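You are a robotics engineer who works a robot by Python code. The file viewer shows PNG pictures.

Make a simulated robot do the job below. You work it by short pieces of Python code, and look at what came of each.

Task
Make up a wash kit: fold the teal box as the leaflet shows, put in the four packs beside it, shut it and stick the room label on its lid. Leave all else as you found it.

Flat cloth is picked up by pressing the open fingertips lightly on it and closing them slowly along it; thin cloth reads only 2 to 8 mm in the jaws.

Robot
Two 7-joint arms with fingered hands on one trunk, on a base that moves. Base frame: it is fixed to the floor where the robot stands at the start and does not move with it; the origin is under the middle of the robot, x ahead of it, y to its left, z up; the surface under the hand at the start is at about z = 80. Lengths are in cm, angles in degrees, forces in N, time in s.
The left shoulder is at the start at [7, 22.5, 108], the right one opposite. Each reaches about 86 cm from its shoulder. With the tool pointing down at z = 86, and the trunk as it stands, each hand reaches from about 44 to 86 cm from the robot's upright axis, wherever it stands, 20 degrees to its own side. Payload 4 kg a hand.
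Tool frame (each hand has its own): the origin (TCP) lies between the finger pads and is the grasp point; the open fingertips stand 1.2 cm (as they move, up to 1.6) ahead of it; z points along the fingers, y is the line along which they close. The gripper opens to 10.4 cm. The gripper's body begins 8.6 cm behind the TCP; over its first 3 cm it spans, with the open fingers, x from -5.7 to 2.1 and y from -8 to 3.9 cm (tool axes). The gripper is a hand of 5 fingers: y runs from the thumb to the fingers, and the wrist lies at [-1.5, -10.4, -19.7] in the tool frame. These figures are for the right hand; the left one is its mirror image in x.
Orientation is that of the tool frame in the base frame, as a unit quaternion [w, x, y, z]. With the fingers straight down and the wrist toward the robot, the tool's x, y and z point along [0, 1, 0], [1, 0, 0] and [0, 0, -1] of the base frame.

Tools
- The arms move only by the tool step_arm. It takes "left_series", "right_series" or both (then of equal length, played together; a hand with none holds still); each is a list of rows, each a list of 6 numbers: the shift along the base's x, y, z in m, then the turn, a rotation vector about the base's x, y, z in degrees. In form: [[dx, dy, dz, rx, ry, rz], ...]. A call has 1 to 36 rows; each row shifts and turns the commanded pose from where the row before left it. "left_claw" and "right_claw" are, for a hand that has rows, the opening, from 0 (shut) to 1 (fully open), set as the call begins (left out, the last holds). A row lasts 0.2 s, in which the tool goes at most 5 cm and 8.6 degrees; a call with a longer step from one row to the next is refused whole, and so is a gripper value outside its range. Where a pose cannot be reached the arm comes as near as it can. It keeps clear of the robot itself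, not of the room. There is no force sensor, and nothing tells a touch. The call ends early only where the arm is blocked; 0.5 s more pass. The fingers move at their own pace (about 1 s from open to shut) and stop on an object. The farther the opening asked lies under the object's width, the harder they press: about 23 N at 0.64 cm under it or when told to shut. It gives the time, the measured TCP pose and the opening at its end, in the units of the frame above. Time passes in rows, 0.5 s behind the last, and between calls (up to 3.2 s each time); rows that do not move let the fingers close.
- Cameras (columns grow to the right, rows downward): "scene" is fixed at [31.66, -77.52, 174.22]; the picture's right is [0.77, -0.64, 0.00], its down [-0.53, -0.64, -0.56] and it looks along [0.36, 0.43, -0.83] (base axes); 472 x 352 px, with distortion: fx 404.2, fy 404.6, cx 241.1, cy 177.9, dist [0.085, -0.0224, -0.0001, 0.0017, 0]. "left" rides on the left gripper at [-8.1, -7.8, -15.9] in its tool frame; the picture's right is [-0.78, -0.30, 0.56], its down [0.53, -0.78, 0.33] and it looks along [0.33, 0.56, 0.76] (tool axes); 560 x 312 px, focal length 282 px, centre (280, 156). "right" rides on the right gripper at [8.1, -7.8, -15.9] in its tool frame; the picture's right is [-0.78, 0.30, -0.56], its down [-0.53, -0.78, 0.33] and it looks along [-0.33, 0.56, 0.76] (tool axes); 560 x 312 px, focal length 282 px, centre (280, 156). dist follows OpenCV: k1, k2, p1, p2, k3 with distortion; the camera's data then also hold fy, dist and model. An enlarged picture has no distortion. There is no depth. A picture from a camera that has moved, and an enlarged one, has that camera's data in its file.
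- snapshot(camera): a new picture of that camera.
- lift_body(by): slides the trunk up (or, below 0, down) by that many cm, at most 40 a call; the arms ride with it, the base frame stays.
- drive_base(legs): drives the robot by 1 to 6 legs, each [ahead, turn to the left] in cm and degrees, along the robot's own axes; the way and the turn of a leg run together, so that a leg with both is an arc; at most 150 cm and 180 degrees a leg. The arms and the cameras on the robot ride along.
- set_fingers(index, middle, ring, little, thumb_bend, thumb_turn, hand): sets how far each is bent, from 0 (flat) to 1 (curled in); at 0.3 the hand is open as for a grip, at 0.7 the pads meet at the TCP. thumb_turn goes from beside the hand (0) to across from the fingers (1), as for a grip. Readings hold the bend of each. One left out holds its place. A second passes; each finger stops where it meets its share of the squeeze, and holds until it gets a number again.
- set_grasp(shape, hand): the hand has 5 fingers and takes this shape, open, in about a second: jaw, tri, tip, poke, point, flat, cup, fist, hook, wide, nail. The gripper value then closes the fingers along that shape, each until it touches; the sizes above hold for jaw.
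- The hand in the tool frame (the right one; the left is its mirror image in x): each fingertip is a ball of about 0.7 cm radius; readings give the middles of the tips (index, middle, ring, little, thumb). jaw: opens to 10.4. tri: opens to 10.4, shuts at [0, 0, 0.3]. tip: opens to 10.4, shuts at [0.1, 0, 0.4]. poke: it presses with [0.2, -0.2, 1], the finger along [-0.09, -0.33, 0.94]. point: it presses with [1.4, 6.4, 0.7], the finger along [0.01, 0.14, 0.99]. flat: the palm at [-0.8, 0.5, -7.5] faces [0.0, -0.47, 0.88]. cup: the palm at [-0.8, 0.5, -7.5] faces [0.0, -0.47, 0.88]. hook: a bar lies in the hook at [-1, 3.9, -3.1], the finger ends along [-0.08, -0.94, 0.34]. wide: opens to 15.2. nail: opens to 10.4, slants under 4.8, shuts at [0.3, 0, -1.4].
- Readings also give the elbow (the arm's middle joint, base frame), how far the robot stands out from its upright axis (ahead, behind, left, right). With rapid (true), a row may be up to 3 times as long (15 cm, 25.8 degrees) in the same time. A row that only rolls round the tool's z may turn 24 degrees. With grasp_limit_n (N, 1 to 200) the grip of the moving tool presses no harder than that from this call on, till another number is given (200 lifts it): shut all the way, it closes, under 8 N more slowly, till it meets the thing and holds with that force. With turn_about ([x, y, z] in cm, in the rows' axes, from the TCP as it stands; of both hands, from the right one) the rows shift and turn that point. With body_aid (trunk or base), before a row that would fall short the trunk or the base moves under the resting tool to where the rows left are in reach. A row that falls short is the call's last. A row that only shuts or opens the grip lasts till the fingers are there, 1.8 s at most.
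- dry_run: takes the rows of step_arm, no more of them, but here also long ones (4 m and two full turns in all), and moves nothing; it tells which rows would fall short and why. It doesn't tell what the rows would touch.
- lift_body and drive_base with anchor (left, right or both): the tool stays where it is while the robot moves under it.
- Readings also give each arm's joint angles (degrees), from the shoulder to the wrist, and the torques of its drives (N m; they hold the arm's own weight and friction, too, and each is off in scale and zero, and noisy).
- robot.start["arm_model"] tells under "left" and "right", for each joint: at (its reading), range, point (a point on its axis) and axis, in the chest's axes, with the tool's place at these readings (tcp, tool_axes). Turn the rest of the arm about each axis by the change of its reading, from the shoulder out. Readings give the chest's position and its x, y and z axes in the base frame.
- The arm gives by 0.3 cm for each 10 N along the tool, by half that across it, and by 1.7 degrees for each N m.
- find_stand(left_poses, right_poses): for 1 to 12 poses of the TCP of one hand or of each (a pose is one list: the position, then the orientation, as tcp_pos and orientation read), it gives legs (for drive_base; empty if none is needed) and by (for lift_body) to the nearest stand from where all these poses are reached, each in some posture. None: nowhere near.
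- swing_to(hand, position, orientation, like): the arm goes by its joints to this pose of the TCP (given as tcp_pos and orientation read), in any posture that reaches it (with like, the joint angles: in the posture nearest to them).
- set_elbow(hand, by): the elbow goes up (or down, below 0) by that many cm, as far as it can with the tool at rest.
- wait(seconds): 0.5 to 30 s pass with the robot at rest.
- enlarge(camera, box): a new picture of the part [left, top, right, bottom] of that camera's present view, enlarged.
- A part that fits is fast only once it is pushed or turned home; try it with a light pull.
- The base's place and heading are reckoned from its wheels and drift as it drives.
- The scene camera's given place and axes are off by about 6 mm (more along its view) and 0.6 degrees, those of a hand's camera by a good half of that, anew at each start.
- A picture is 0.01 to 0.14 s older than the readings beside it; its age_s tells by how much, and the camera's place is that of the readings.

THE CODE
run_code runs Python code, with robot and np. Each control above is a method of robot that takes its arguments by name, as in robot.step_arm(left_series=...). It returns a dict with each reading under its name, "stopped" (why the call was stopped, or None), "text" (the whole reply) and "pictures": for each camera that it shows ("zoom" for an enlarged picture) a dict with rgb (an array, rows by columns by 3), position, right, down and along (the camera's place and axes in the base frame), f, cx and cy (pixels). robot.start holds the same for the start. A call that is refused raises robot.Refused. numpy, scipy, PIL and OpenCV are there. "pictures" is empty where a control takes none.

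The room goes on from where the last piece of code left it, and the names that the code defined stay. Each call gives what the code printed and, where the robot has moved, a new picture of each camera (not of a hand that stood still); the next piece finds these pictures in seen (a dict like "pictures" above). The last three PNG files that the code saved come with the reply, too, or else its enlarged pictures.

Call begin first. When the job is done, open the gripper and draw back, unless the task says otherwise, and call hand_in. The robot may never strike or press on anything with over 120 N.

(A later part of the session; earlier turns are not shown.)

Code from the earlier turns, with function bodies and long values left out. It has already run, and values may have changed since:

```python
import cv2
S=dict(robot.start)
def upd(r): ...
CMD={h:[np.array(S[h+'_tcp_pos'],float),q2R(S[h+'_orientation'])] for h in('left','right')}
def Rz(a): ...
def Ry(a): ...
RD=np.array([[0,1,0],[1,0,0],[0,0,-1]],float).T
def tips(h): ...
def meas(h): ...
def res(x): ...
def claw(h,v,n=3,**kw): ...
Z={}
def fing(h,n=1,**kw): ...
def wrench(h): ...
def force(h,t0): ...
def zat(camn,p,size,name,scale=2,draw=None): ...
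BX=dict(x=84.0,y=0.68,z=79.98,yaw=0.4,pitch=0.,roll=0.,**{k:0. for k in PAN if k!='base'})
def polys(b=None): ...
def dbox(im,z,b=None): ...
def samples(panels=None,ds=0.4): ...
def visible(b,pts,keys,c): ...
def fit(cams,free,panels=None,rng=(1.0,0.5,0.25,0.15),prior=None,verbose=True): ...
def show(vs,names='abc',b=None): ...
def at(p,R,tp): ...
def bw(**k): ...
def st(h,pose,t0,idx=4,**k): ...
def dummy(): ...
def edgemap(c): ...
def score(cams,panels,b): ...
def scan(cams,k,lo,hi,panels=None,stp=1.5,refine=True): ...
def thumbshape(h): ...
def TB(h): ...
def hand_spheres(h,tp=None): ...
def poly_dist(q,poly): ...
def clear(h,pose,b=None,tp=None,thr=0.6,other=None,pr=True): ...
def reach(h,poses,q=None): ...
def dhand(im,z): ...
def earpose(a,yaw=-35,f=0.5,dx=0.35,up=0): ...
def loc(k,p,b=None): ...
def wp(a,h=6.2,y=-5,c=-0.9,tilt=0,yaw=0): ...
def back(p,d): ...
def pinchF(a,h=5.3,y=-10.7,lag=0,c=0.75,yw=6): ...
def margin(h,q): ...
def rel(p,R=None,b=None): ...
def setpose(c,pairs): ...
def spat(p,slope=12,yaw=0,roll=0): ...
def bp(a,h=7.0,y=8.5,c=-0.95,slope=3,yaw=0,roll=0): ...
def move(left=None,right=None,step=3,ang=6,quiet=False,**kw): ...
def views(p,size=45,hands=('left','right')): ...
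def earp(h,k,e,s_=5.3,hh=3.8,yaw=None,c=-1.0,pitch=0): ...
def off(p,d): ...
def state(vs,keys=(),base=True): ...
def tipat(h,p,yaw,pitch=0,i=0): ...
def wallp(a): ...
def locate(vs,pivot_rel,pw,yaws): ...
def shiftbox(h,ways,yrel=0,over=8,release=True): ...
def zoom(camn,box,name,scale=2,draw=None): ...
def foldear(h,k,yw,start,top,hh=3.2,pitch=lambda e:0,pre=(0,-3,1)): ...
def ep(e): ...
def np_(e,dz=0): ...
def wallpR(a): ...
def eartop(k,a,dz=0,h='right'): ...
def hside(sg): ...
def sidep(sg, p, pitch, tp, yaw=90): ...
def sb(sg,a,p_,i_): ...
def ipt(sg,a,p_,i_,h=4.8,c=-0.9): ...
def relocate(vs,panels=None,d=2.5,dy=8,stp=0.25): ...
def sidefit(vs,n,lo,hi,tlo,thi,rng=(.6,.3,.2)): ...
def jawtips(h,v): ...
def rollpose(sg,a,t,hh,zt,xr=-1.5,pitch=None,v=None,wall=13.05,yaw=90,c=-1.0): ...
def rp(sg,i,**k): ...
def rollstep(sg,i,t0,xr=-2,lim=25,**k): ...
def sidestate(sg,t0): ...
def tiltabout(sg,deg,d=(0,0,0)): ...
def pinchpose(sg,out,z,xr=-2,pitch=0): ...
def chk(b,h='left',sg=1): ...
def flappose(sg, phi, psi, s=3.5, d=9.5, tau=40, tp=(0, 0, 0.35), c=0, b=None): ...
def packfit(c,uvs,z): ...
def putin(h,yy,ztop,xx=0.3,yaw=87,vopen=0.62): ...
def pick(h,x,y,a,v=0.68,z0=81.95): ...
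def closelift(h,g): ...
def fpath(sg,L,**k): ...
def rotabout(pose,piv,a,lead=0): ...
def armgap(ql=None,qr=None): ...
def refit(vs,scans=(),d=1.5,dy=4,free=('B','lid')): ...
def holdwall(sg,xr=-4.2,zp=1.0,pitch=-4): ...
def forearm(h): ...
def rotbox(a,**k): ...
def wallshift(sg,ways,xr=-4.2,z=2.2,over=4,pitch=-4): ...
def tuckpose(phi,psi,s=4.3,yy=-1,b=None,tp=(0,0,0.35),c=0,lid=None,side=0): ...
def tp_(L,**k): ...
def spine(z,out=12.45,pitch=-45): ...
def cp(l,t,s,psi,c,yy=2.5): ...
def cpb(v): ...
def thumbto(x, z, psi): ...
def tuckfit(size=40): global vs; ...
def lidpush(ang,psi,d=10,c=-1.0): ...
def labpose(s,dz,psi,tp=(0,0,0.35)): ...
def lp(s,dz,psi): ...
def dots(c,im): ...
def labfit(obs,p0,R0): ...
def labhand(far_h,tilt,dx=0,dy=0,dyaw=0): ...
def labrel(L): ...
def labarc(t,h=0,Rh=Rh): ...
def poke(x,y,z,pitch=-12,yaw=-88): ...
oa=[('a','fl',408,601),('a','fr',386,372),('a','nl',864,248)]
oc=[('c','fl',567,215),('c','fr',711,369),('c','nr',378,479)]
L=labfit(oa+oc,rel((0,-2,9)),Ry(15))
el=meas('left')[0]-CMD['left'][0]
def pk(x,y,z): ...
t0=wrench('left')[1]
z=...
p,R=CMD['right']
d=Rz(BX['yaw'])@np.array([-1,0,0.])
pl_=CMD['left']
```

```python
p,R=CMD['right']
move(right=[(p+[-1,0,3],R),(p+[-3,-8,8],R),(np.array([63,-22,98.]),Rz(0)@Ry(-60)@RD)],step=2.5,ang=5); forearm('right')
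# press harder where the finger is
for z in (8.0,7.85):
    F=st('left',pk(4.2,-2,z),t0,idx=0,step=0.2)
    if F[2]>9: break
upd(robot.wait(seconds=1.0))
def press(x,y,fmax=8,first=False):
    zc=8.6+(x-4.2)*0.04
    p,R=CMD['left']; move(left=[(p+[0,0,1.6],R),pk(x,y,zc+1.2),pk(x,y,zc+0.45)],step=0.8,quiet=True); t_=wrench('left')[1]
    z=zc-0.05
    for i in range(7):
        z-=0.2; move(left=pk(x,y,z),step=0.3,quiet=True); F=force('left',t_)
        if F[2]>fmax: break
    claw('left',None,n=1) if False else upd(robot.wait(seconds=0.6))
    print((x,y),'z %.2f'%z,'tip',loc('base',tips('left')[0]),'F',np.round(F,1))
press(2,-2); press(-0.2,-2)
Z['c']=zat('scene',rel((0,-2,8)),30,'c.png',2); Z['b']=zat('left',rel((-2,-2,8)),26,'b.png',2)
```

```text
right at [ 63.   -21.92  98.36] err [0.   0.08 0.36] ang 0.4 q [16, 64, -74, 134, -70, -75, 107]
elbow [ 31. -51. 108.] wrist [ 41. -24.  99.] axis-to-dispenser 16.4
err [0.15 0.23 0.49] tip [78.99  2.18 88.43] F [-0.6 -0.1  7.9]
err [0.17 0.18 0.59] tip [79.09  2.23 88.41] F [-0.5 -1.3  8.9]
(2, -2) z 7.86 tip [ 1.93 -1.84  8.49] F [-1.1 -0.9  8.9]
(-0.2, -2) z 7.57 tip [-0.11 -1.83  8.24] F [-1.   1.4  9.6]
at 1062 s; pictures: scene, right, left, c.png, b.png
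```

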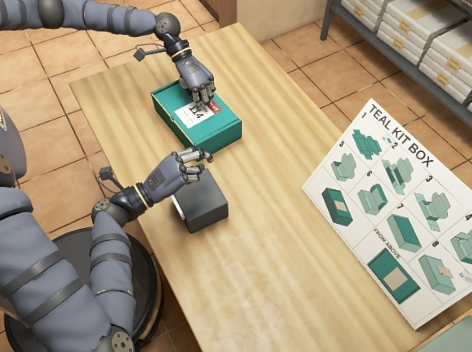

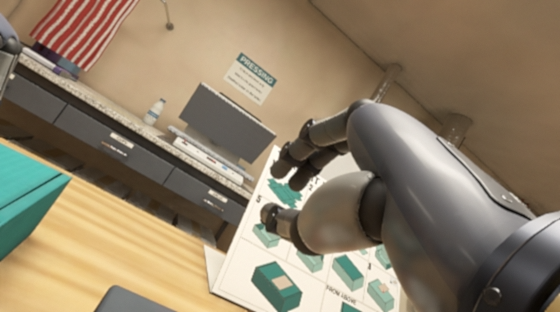

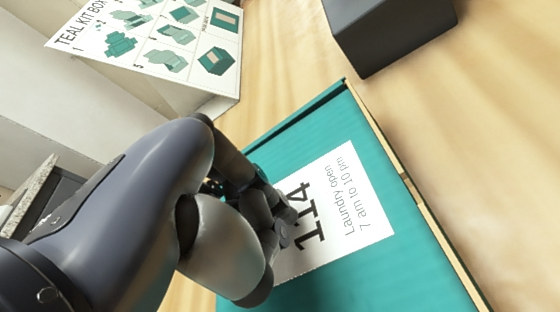

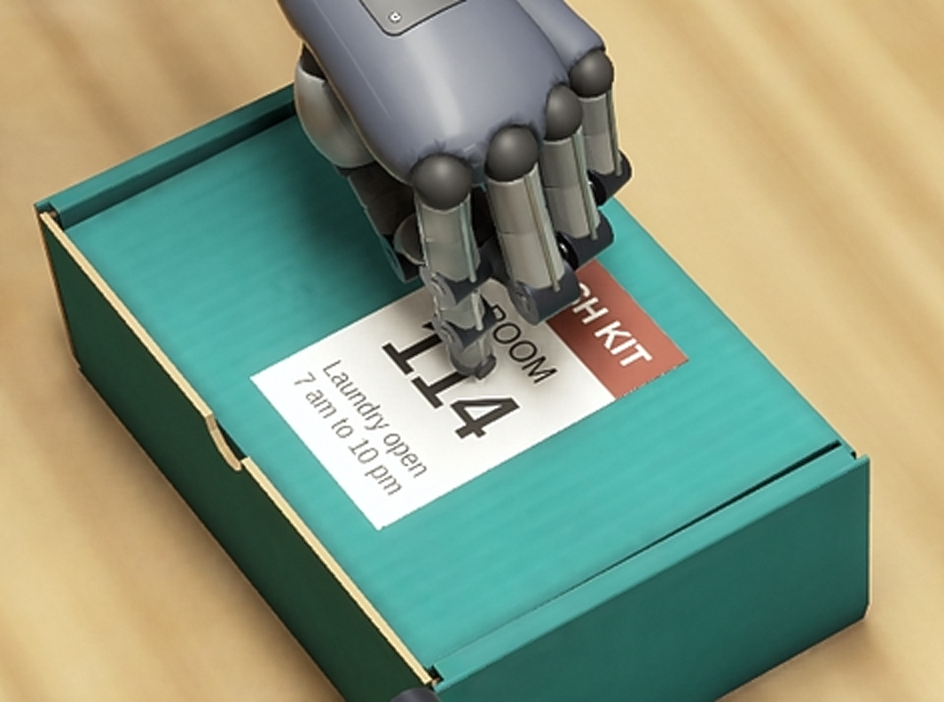

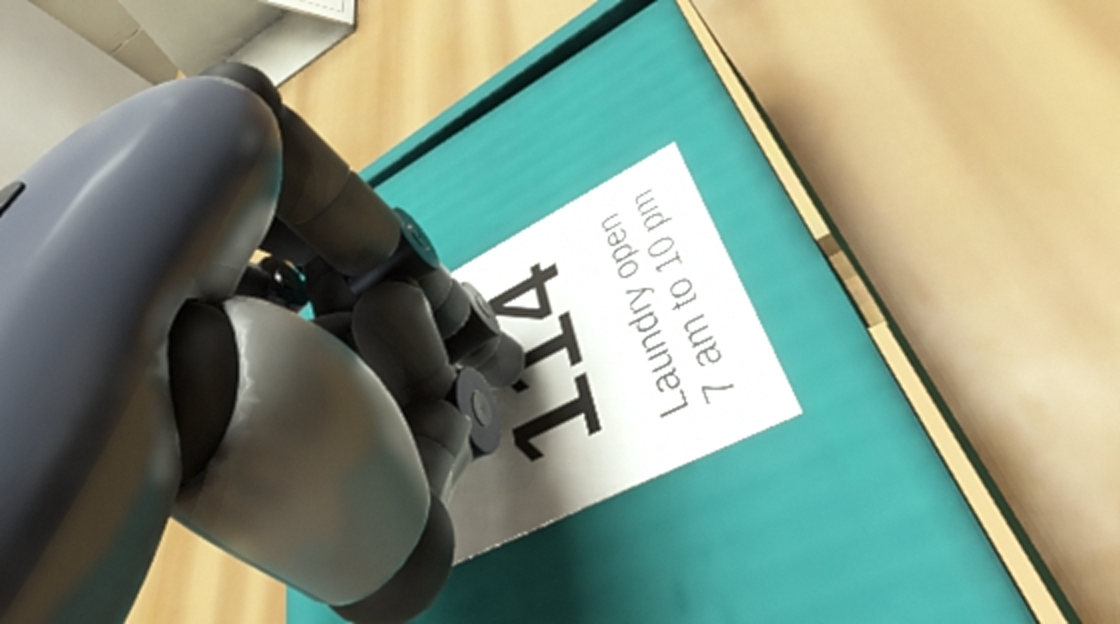

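```python
for x,y in [(-2.5,-2),(-4.8,-2),(-4.8,0.6),(-2.5,0.6),(-0.2,0.6),(2,0.6),(4.3,0.6),(4.3,-4.7),(2,-4.7),(-0.2,-4.7),(-2.5,-4.7),(-4.8,-4.7)]:
    press(x,y,fmax=6.5)
p,R=CMD['left']; move(left=[(p+[0,0,2],R),(p+[0,5,9],R)],step=1.5)
Z['c']=zat('scene',rel((0,-1,7)),34,'c.png',2); Z['b']=zat('left',rel((-1,-2,8)),30,'b.png',2)
```

```text
(-2.5, -2) z 7.68 tip [-2.44 -2.09  8.15] F [-1.9  0.3  6.9]
(-4.8, -2) z 7.59 tip [-4.6  -2.13  8.25] F [-0.3  0.4  6.6]
(-4.8, 0.6) z 7.59 tip [-4.72  0.52  8.22] F [-0.2  0.6  7.1]
(-2.5, 0.6) z 7.68 tip [-2.43  0.48  8.18] F [-0.6  1.4  6.9]
(-0.2, 0.6) z 7.57 tip [-0.01  0.55  8.29] F [-0.9  1.9 10.2]
(2, 0.6) z 7.86 tip [2.04 0.54 8.35] F [-1.   1.2  8.6]
(4.3, 0.6) z 7.95 tip [4.37 0.41 8.54] F [-0.6  1.3  7.5]
(4.3, -4.7) z 7.75 tip [ 4.52 -4.87  8.61] F [ 0.5 -1.   9.3]
(2, -4.7) z 7.86 tip [ 2.11 -4.72  8.39] F [-1.8  1.3  7.6]
(-0.2, -4.7) z 7.77 tip [-0.02 -4.62  8.25] F [-0.2  0.4  6.5]
(-2.5, -4.7) z 7.68 tip [-2.31 -4.61  8.26] F [-1.9 -0.4  8.4]
(-4.8, -4.7) z 7.79 tip [-4.78 -4.55  8.13] F [-1.   2.6  7.7]
left at [70.37  4.47 96.9 ] err [ 0.17  0.31 -0.14] ang 0.6 q [60, 39, -65, 97, 98, -56, -41]
at 1118 s; pictures: scene, left, c.png, b.png
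```

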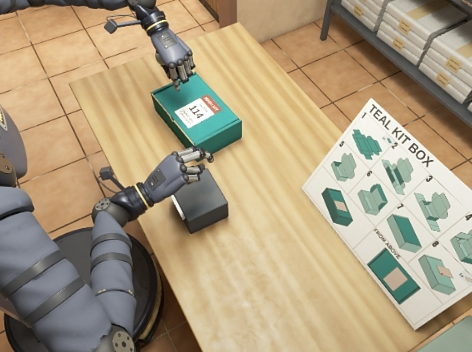

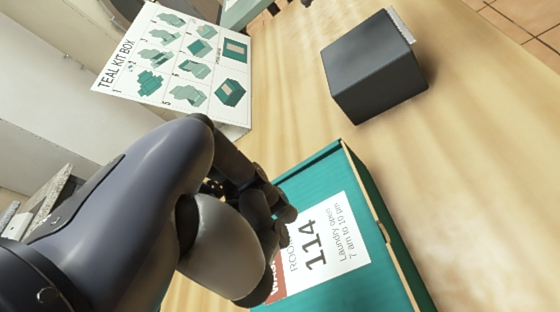

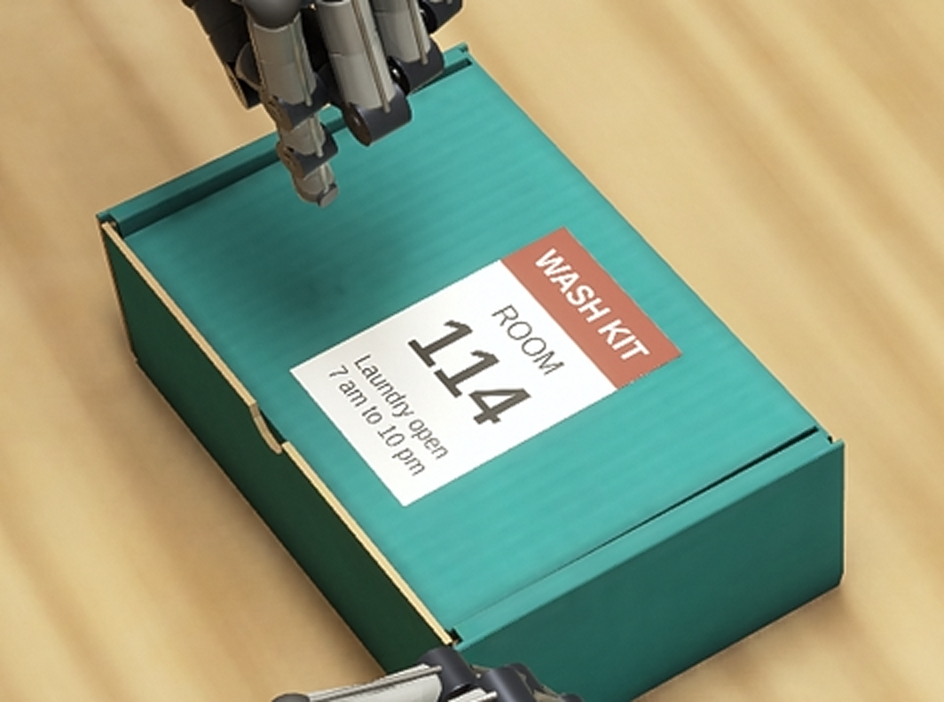

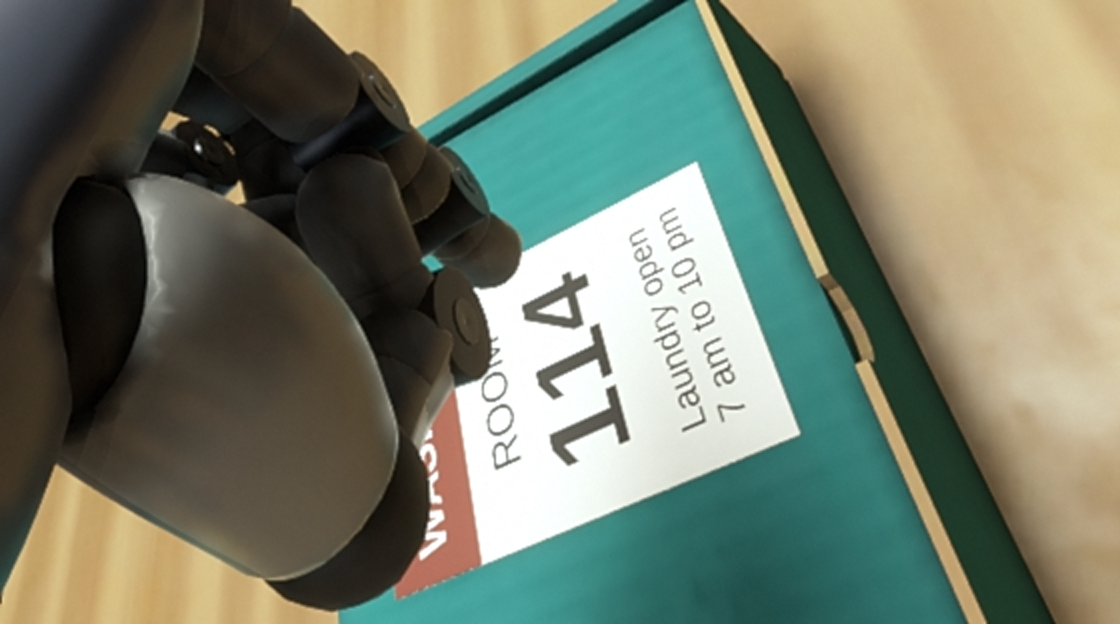

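```python
oc=[('c','nl',290,371),('c','fl',565,227),('c','fr',683,355),('c','nr',404,507)]; ob=[('b','nl',800,434),('b','nr',696,162),('b','fl',398,600)]
L=labfit(oc+ob,rel((0,-2,7.5)),Ry(0)); labrel(L); print('centre',loc('base',L[0]))
before=zat('scene',rel((0,-1,7)),34,'a.png',2)
move(left=[pk(-1,-2,11),pk(-1,-2,8.9)],step=1.2,quiet=True); t_=wrench('left')[1]
st('left',pk(-1,-2,7.95),t_,idx=0,step=0.3)
st('left',pk(0.0,-2,7.95),t_,idx=0,step=0.2)
p,R=CMD['left']; move(left=[(p+[0,0,2],R),rel((-4,2,17),Rz(-88)@Ry(-12)@RD)],step=1.5)
after=zat('scene',rel((0,-1,7)),34,'c.png',2)
g0=cv2.cvtColor(before['rgb'],cv2.COLOR_RGB2GRAY).astype(np.float32); g1=cv2.cvtColor(after['rgb'],cv2.COLOR_RGB2GRAY).astype(np.float32)
print('label shift px',cv2.phaseCorrelate(g0[280:500,330:660],g1[280:500,330:660]),'box corner',cv2.phaseCorrelate(g0[400:620,720:900],g1[400:620,720:900]),'px/cm',944/34)
```

```text
label [74.58  2.42 87.16] ypr [ 3.3 -1.7 -0. ] res 0.07
nl [-5.79  1.98  7.01] fl [5.61 1.98 7.36] fr [ 5.61 -5.66  7.36] nr [-5.78 -5.66  7.01] 
centre [-0.09 -1.84  7.18]
err [0.3  0.31 0.26] tip [74.    2.42 88.13] F [-1.  -0.3  4.2]
err [0.11 0.27 0.38] tip [74.78  2.21 88.33] F [-1.7 -0.6  4.1]
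left at [70.94  6.34 97.01] err [0.48 0.32 0.03] ang 0.4 q [60, 41, -65, 96, 100, -58, -44]
label shift px ((0.05434208200918533, 0.4763327817595666), 0.9957473445939429) box corner ((0.0723534779866668, 0.45320869996776025), 1.0032762785546574) px/cm 27.764705882352942
at 1124 s; pictures: scene, left, a.png, c.png
```

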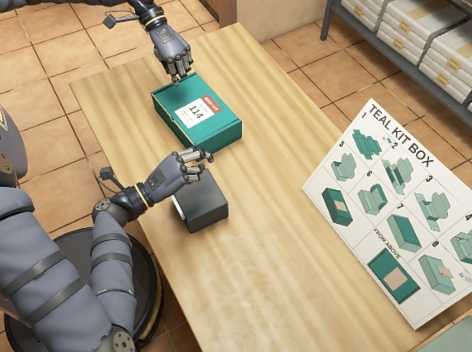

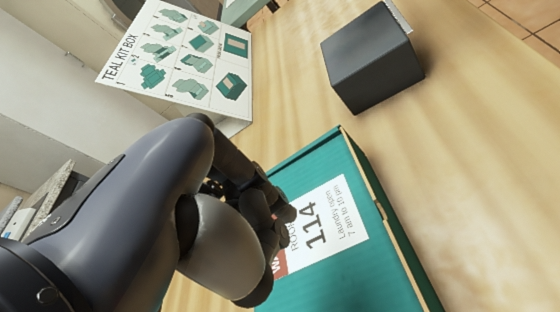

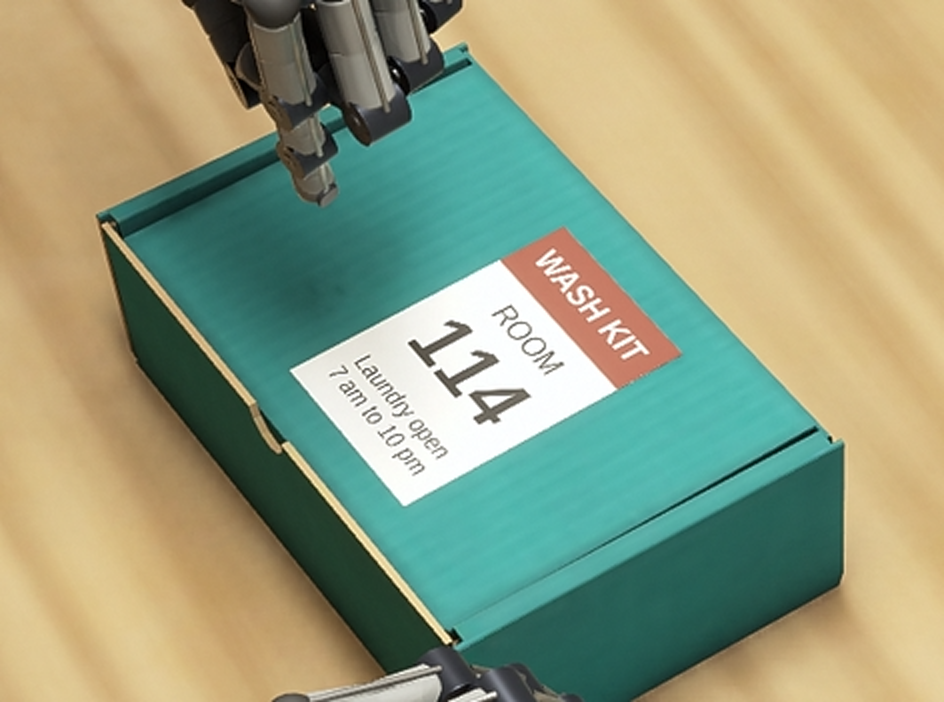

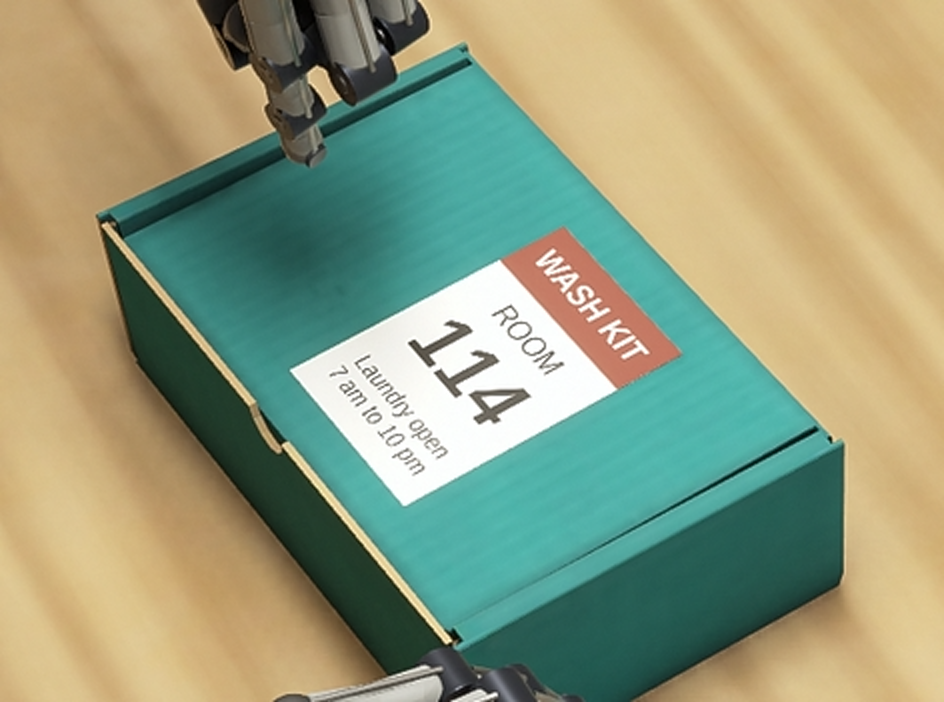

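```python
move(left=[(np.array([68,18,101.]),Rz(-70)@Ry(-25)@RD),(np.array([64,32,103.]),Rz(-45)@Ry(-35)@RD)],step=3,ang=6)
upd(robot.set_grasp(shape='jaw',hand='left')); upd(robot.set_grasp(shape='jaw',hand='right'))
claw('left',1.0,n=4); claw('right',1.0,n=4)
move(right=(np.array([60,-36,101.]),Rz(-12)@Ry(-62)@RD),step=3,ang=6)
upd(robot.wait(seconds=10))
Z['a']=zat('scene',rel((0,0,5)),40,'a.png',2)
Z['b']=zoom('scene',[300,90,472,335],'b.png',2)
Z['c']=zoom('right',[0,0,420,312],'c.png',2)
print(meas('left')[0],meas('right')[0],S['left_grip_width'],S['right_grip_width'])
```

```text
left at [ 64.51  32.14 103.2 ] err [0.51 0.14 0.2 ] ang 0.4 q [-18, 52, 27, 117, 107, -52, -48]
right at [ 59.84 -36.1  101.22] err [-0.16 -0.1   0.22] ang 0.2 q [9, 87, -70, 137, -68, -86, 125]
[ 64.51  32.13 103.19] [ 59.85 -36.09 101.21] 10.25 10.28
at 1144 s; pictures: scene, right, left, a.png, b.png, c.png
```

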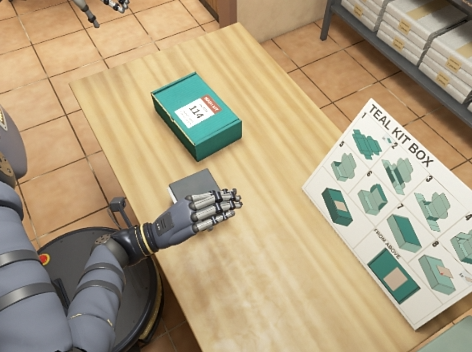

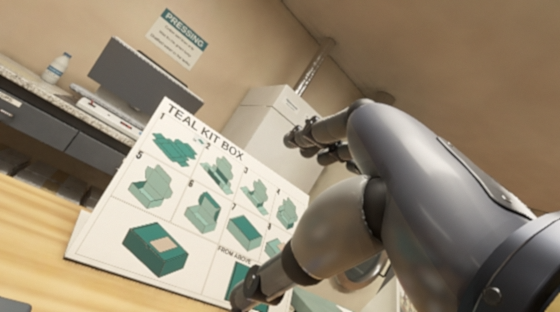

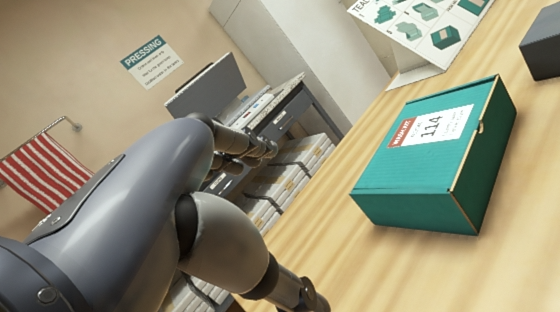

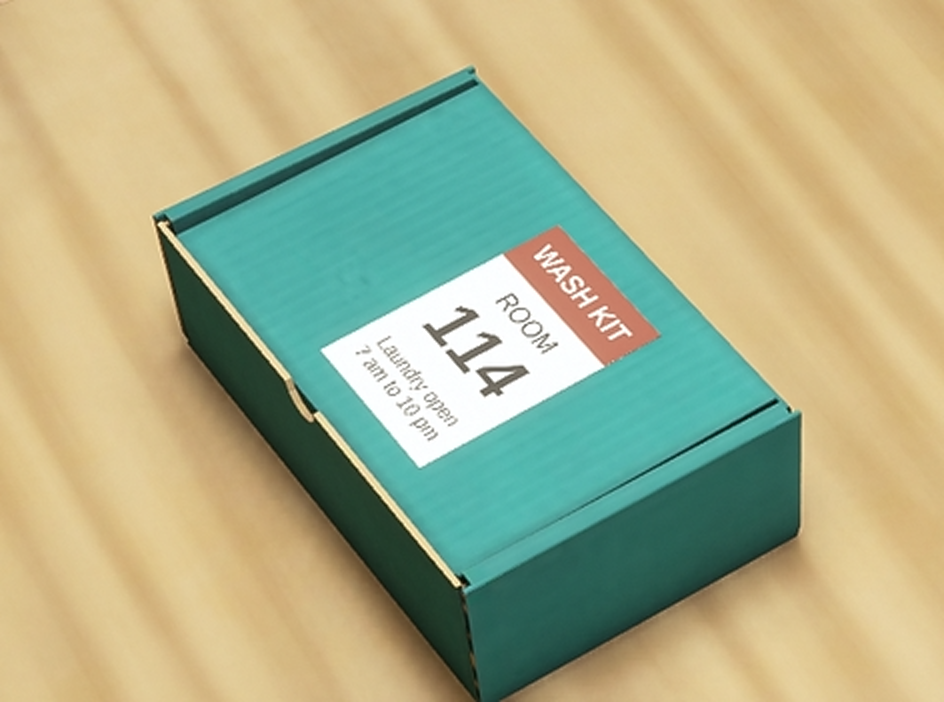

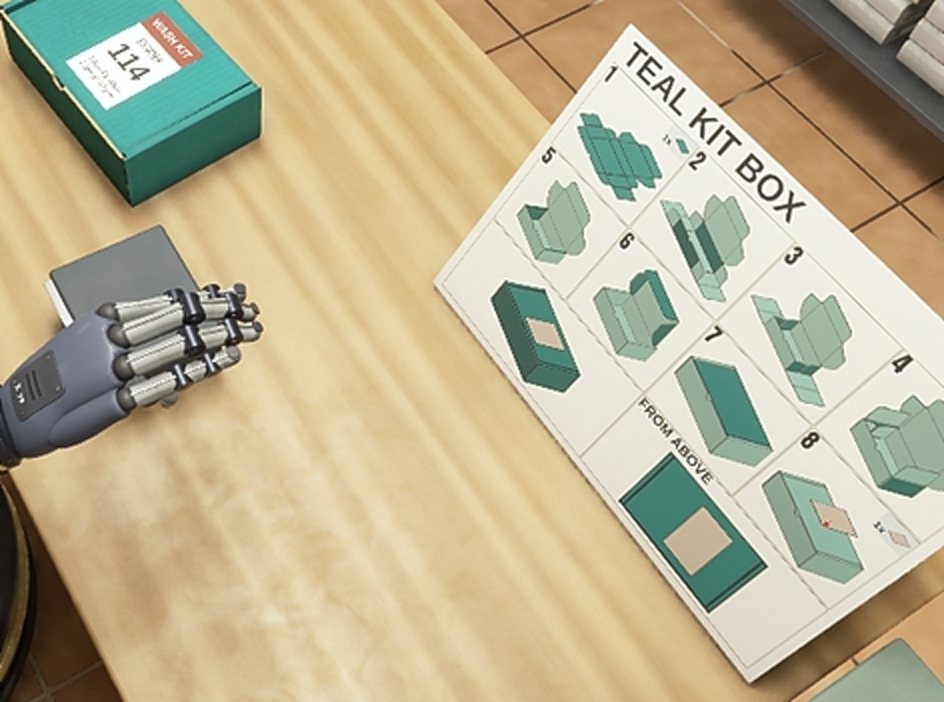

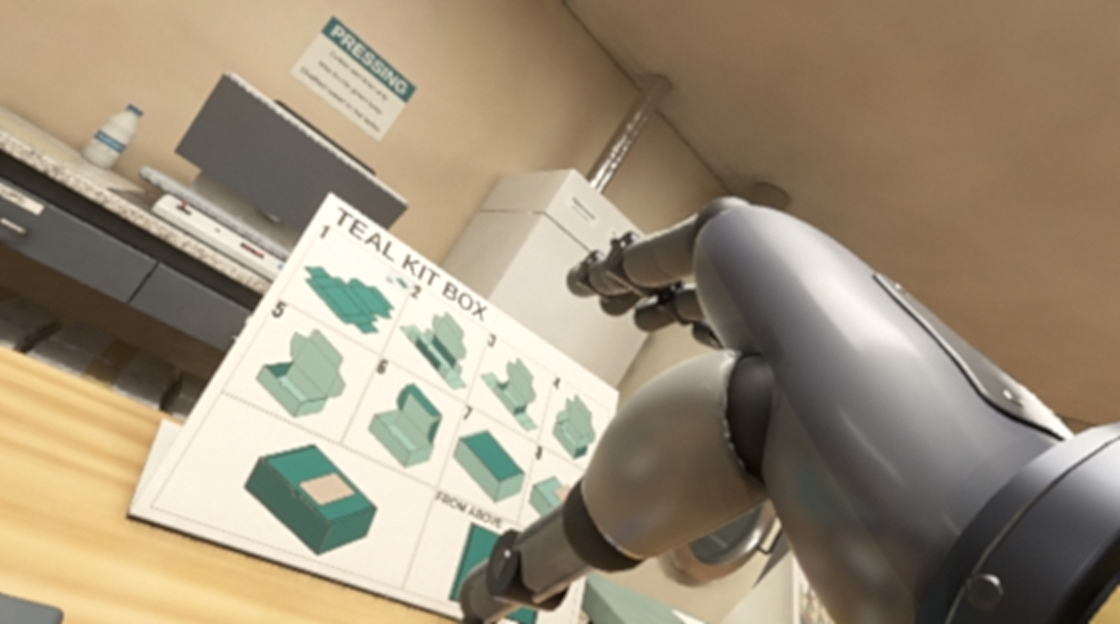

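Request:
hand_in()

```text
Handed in.
```

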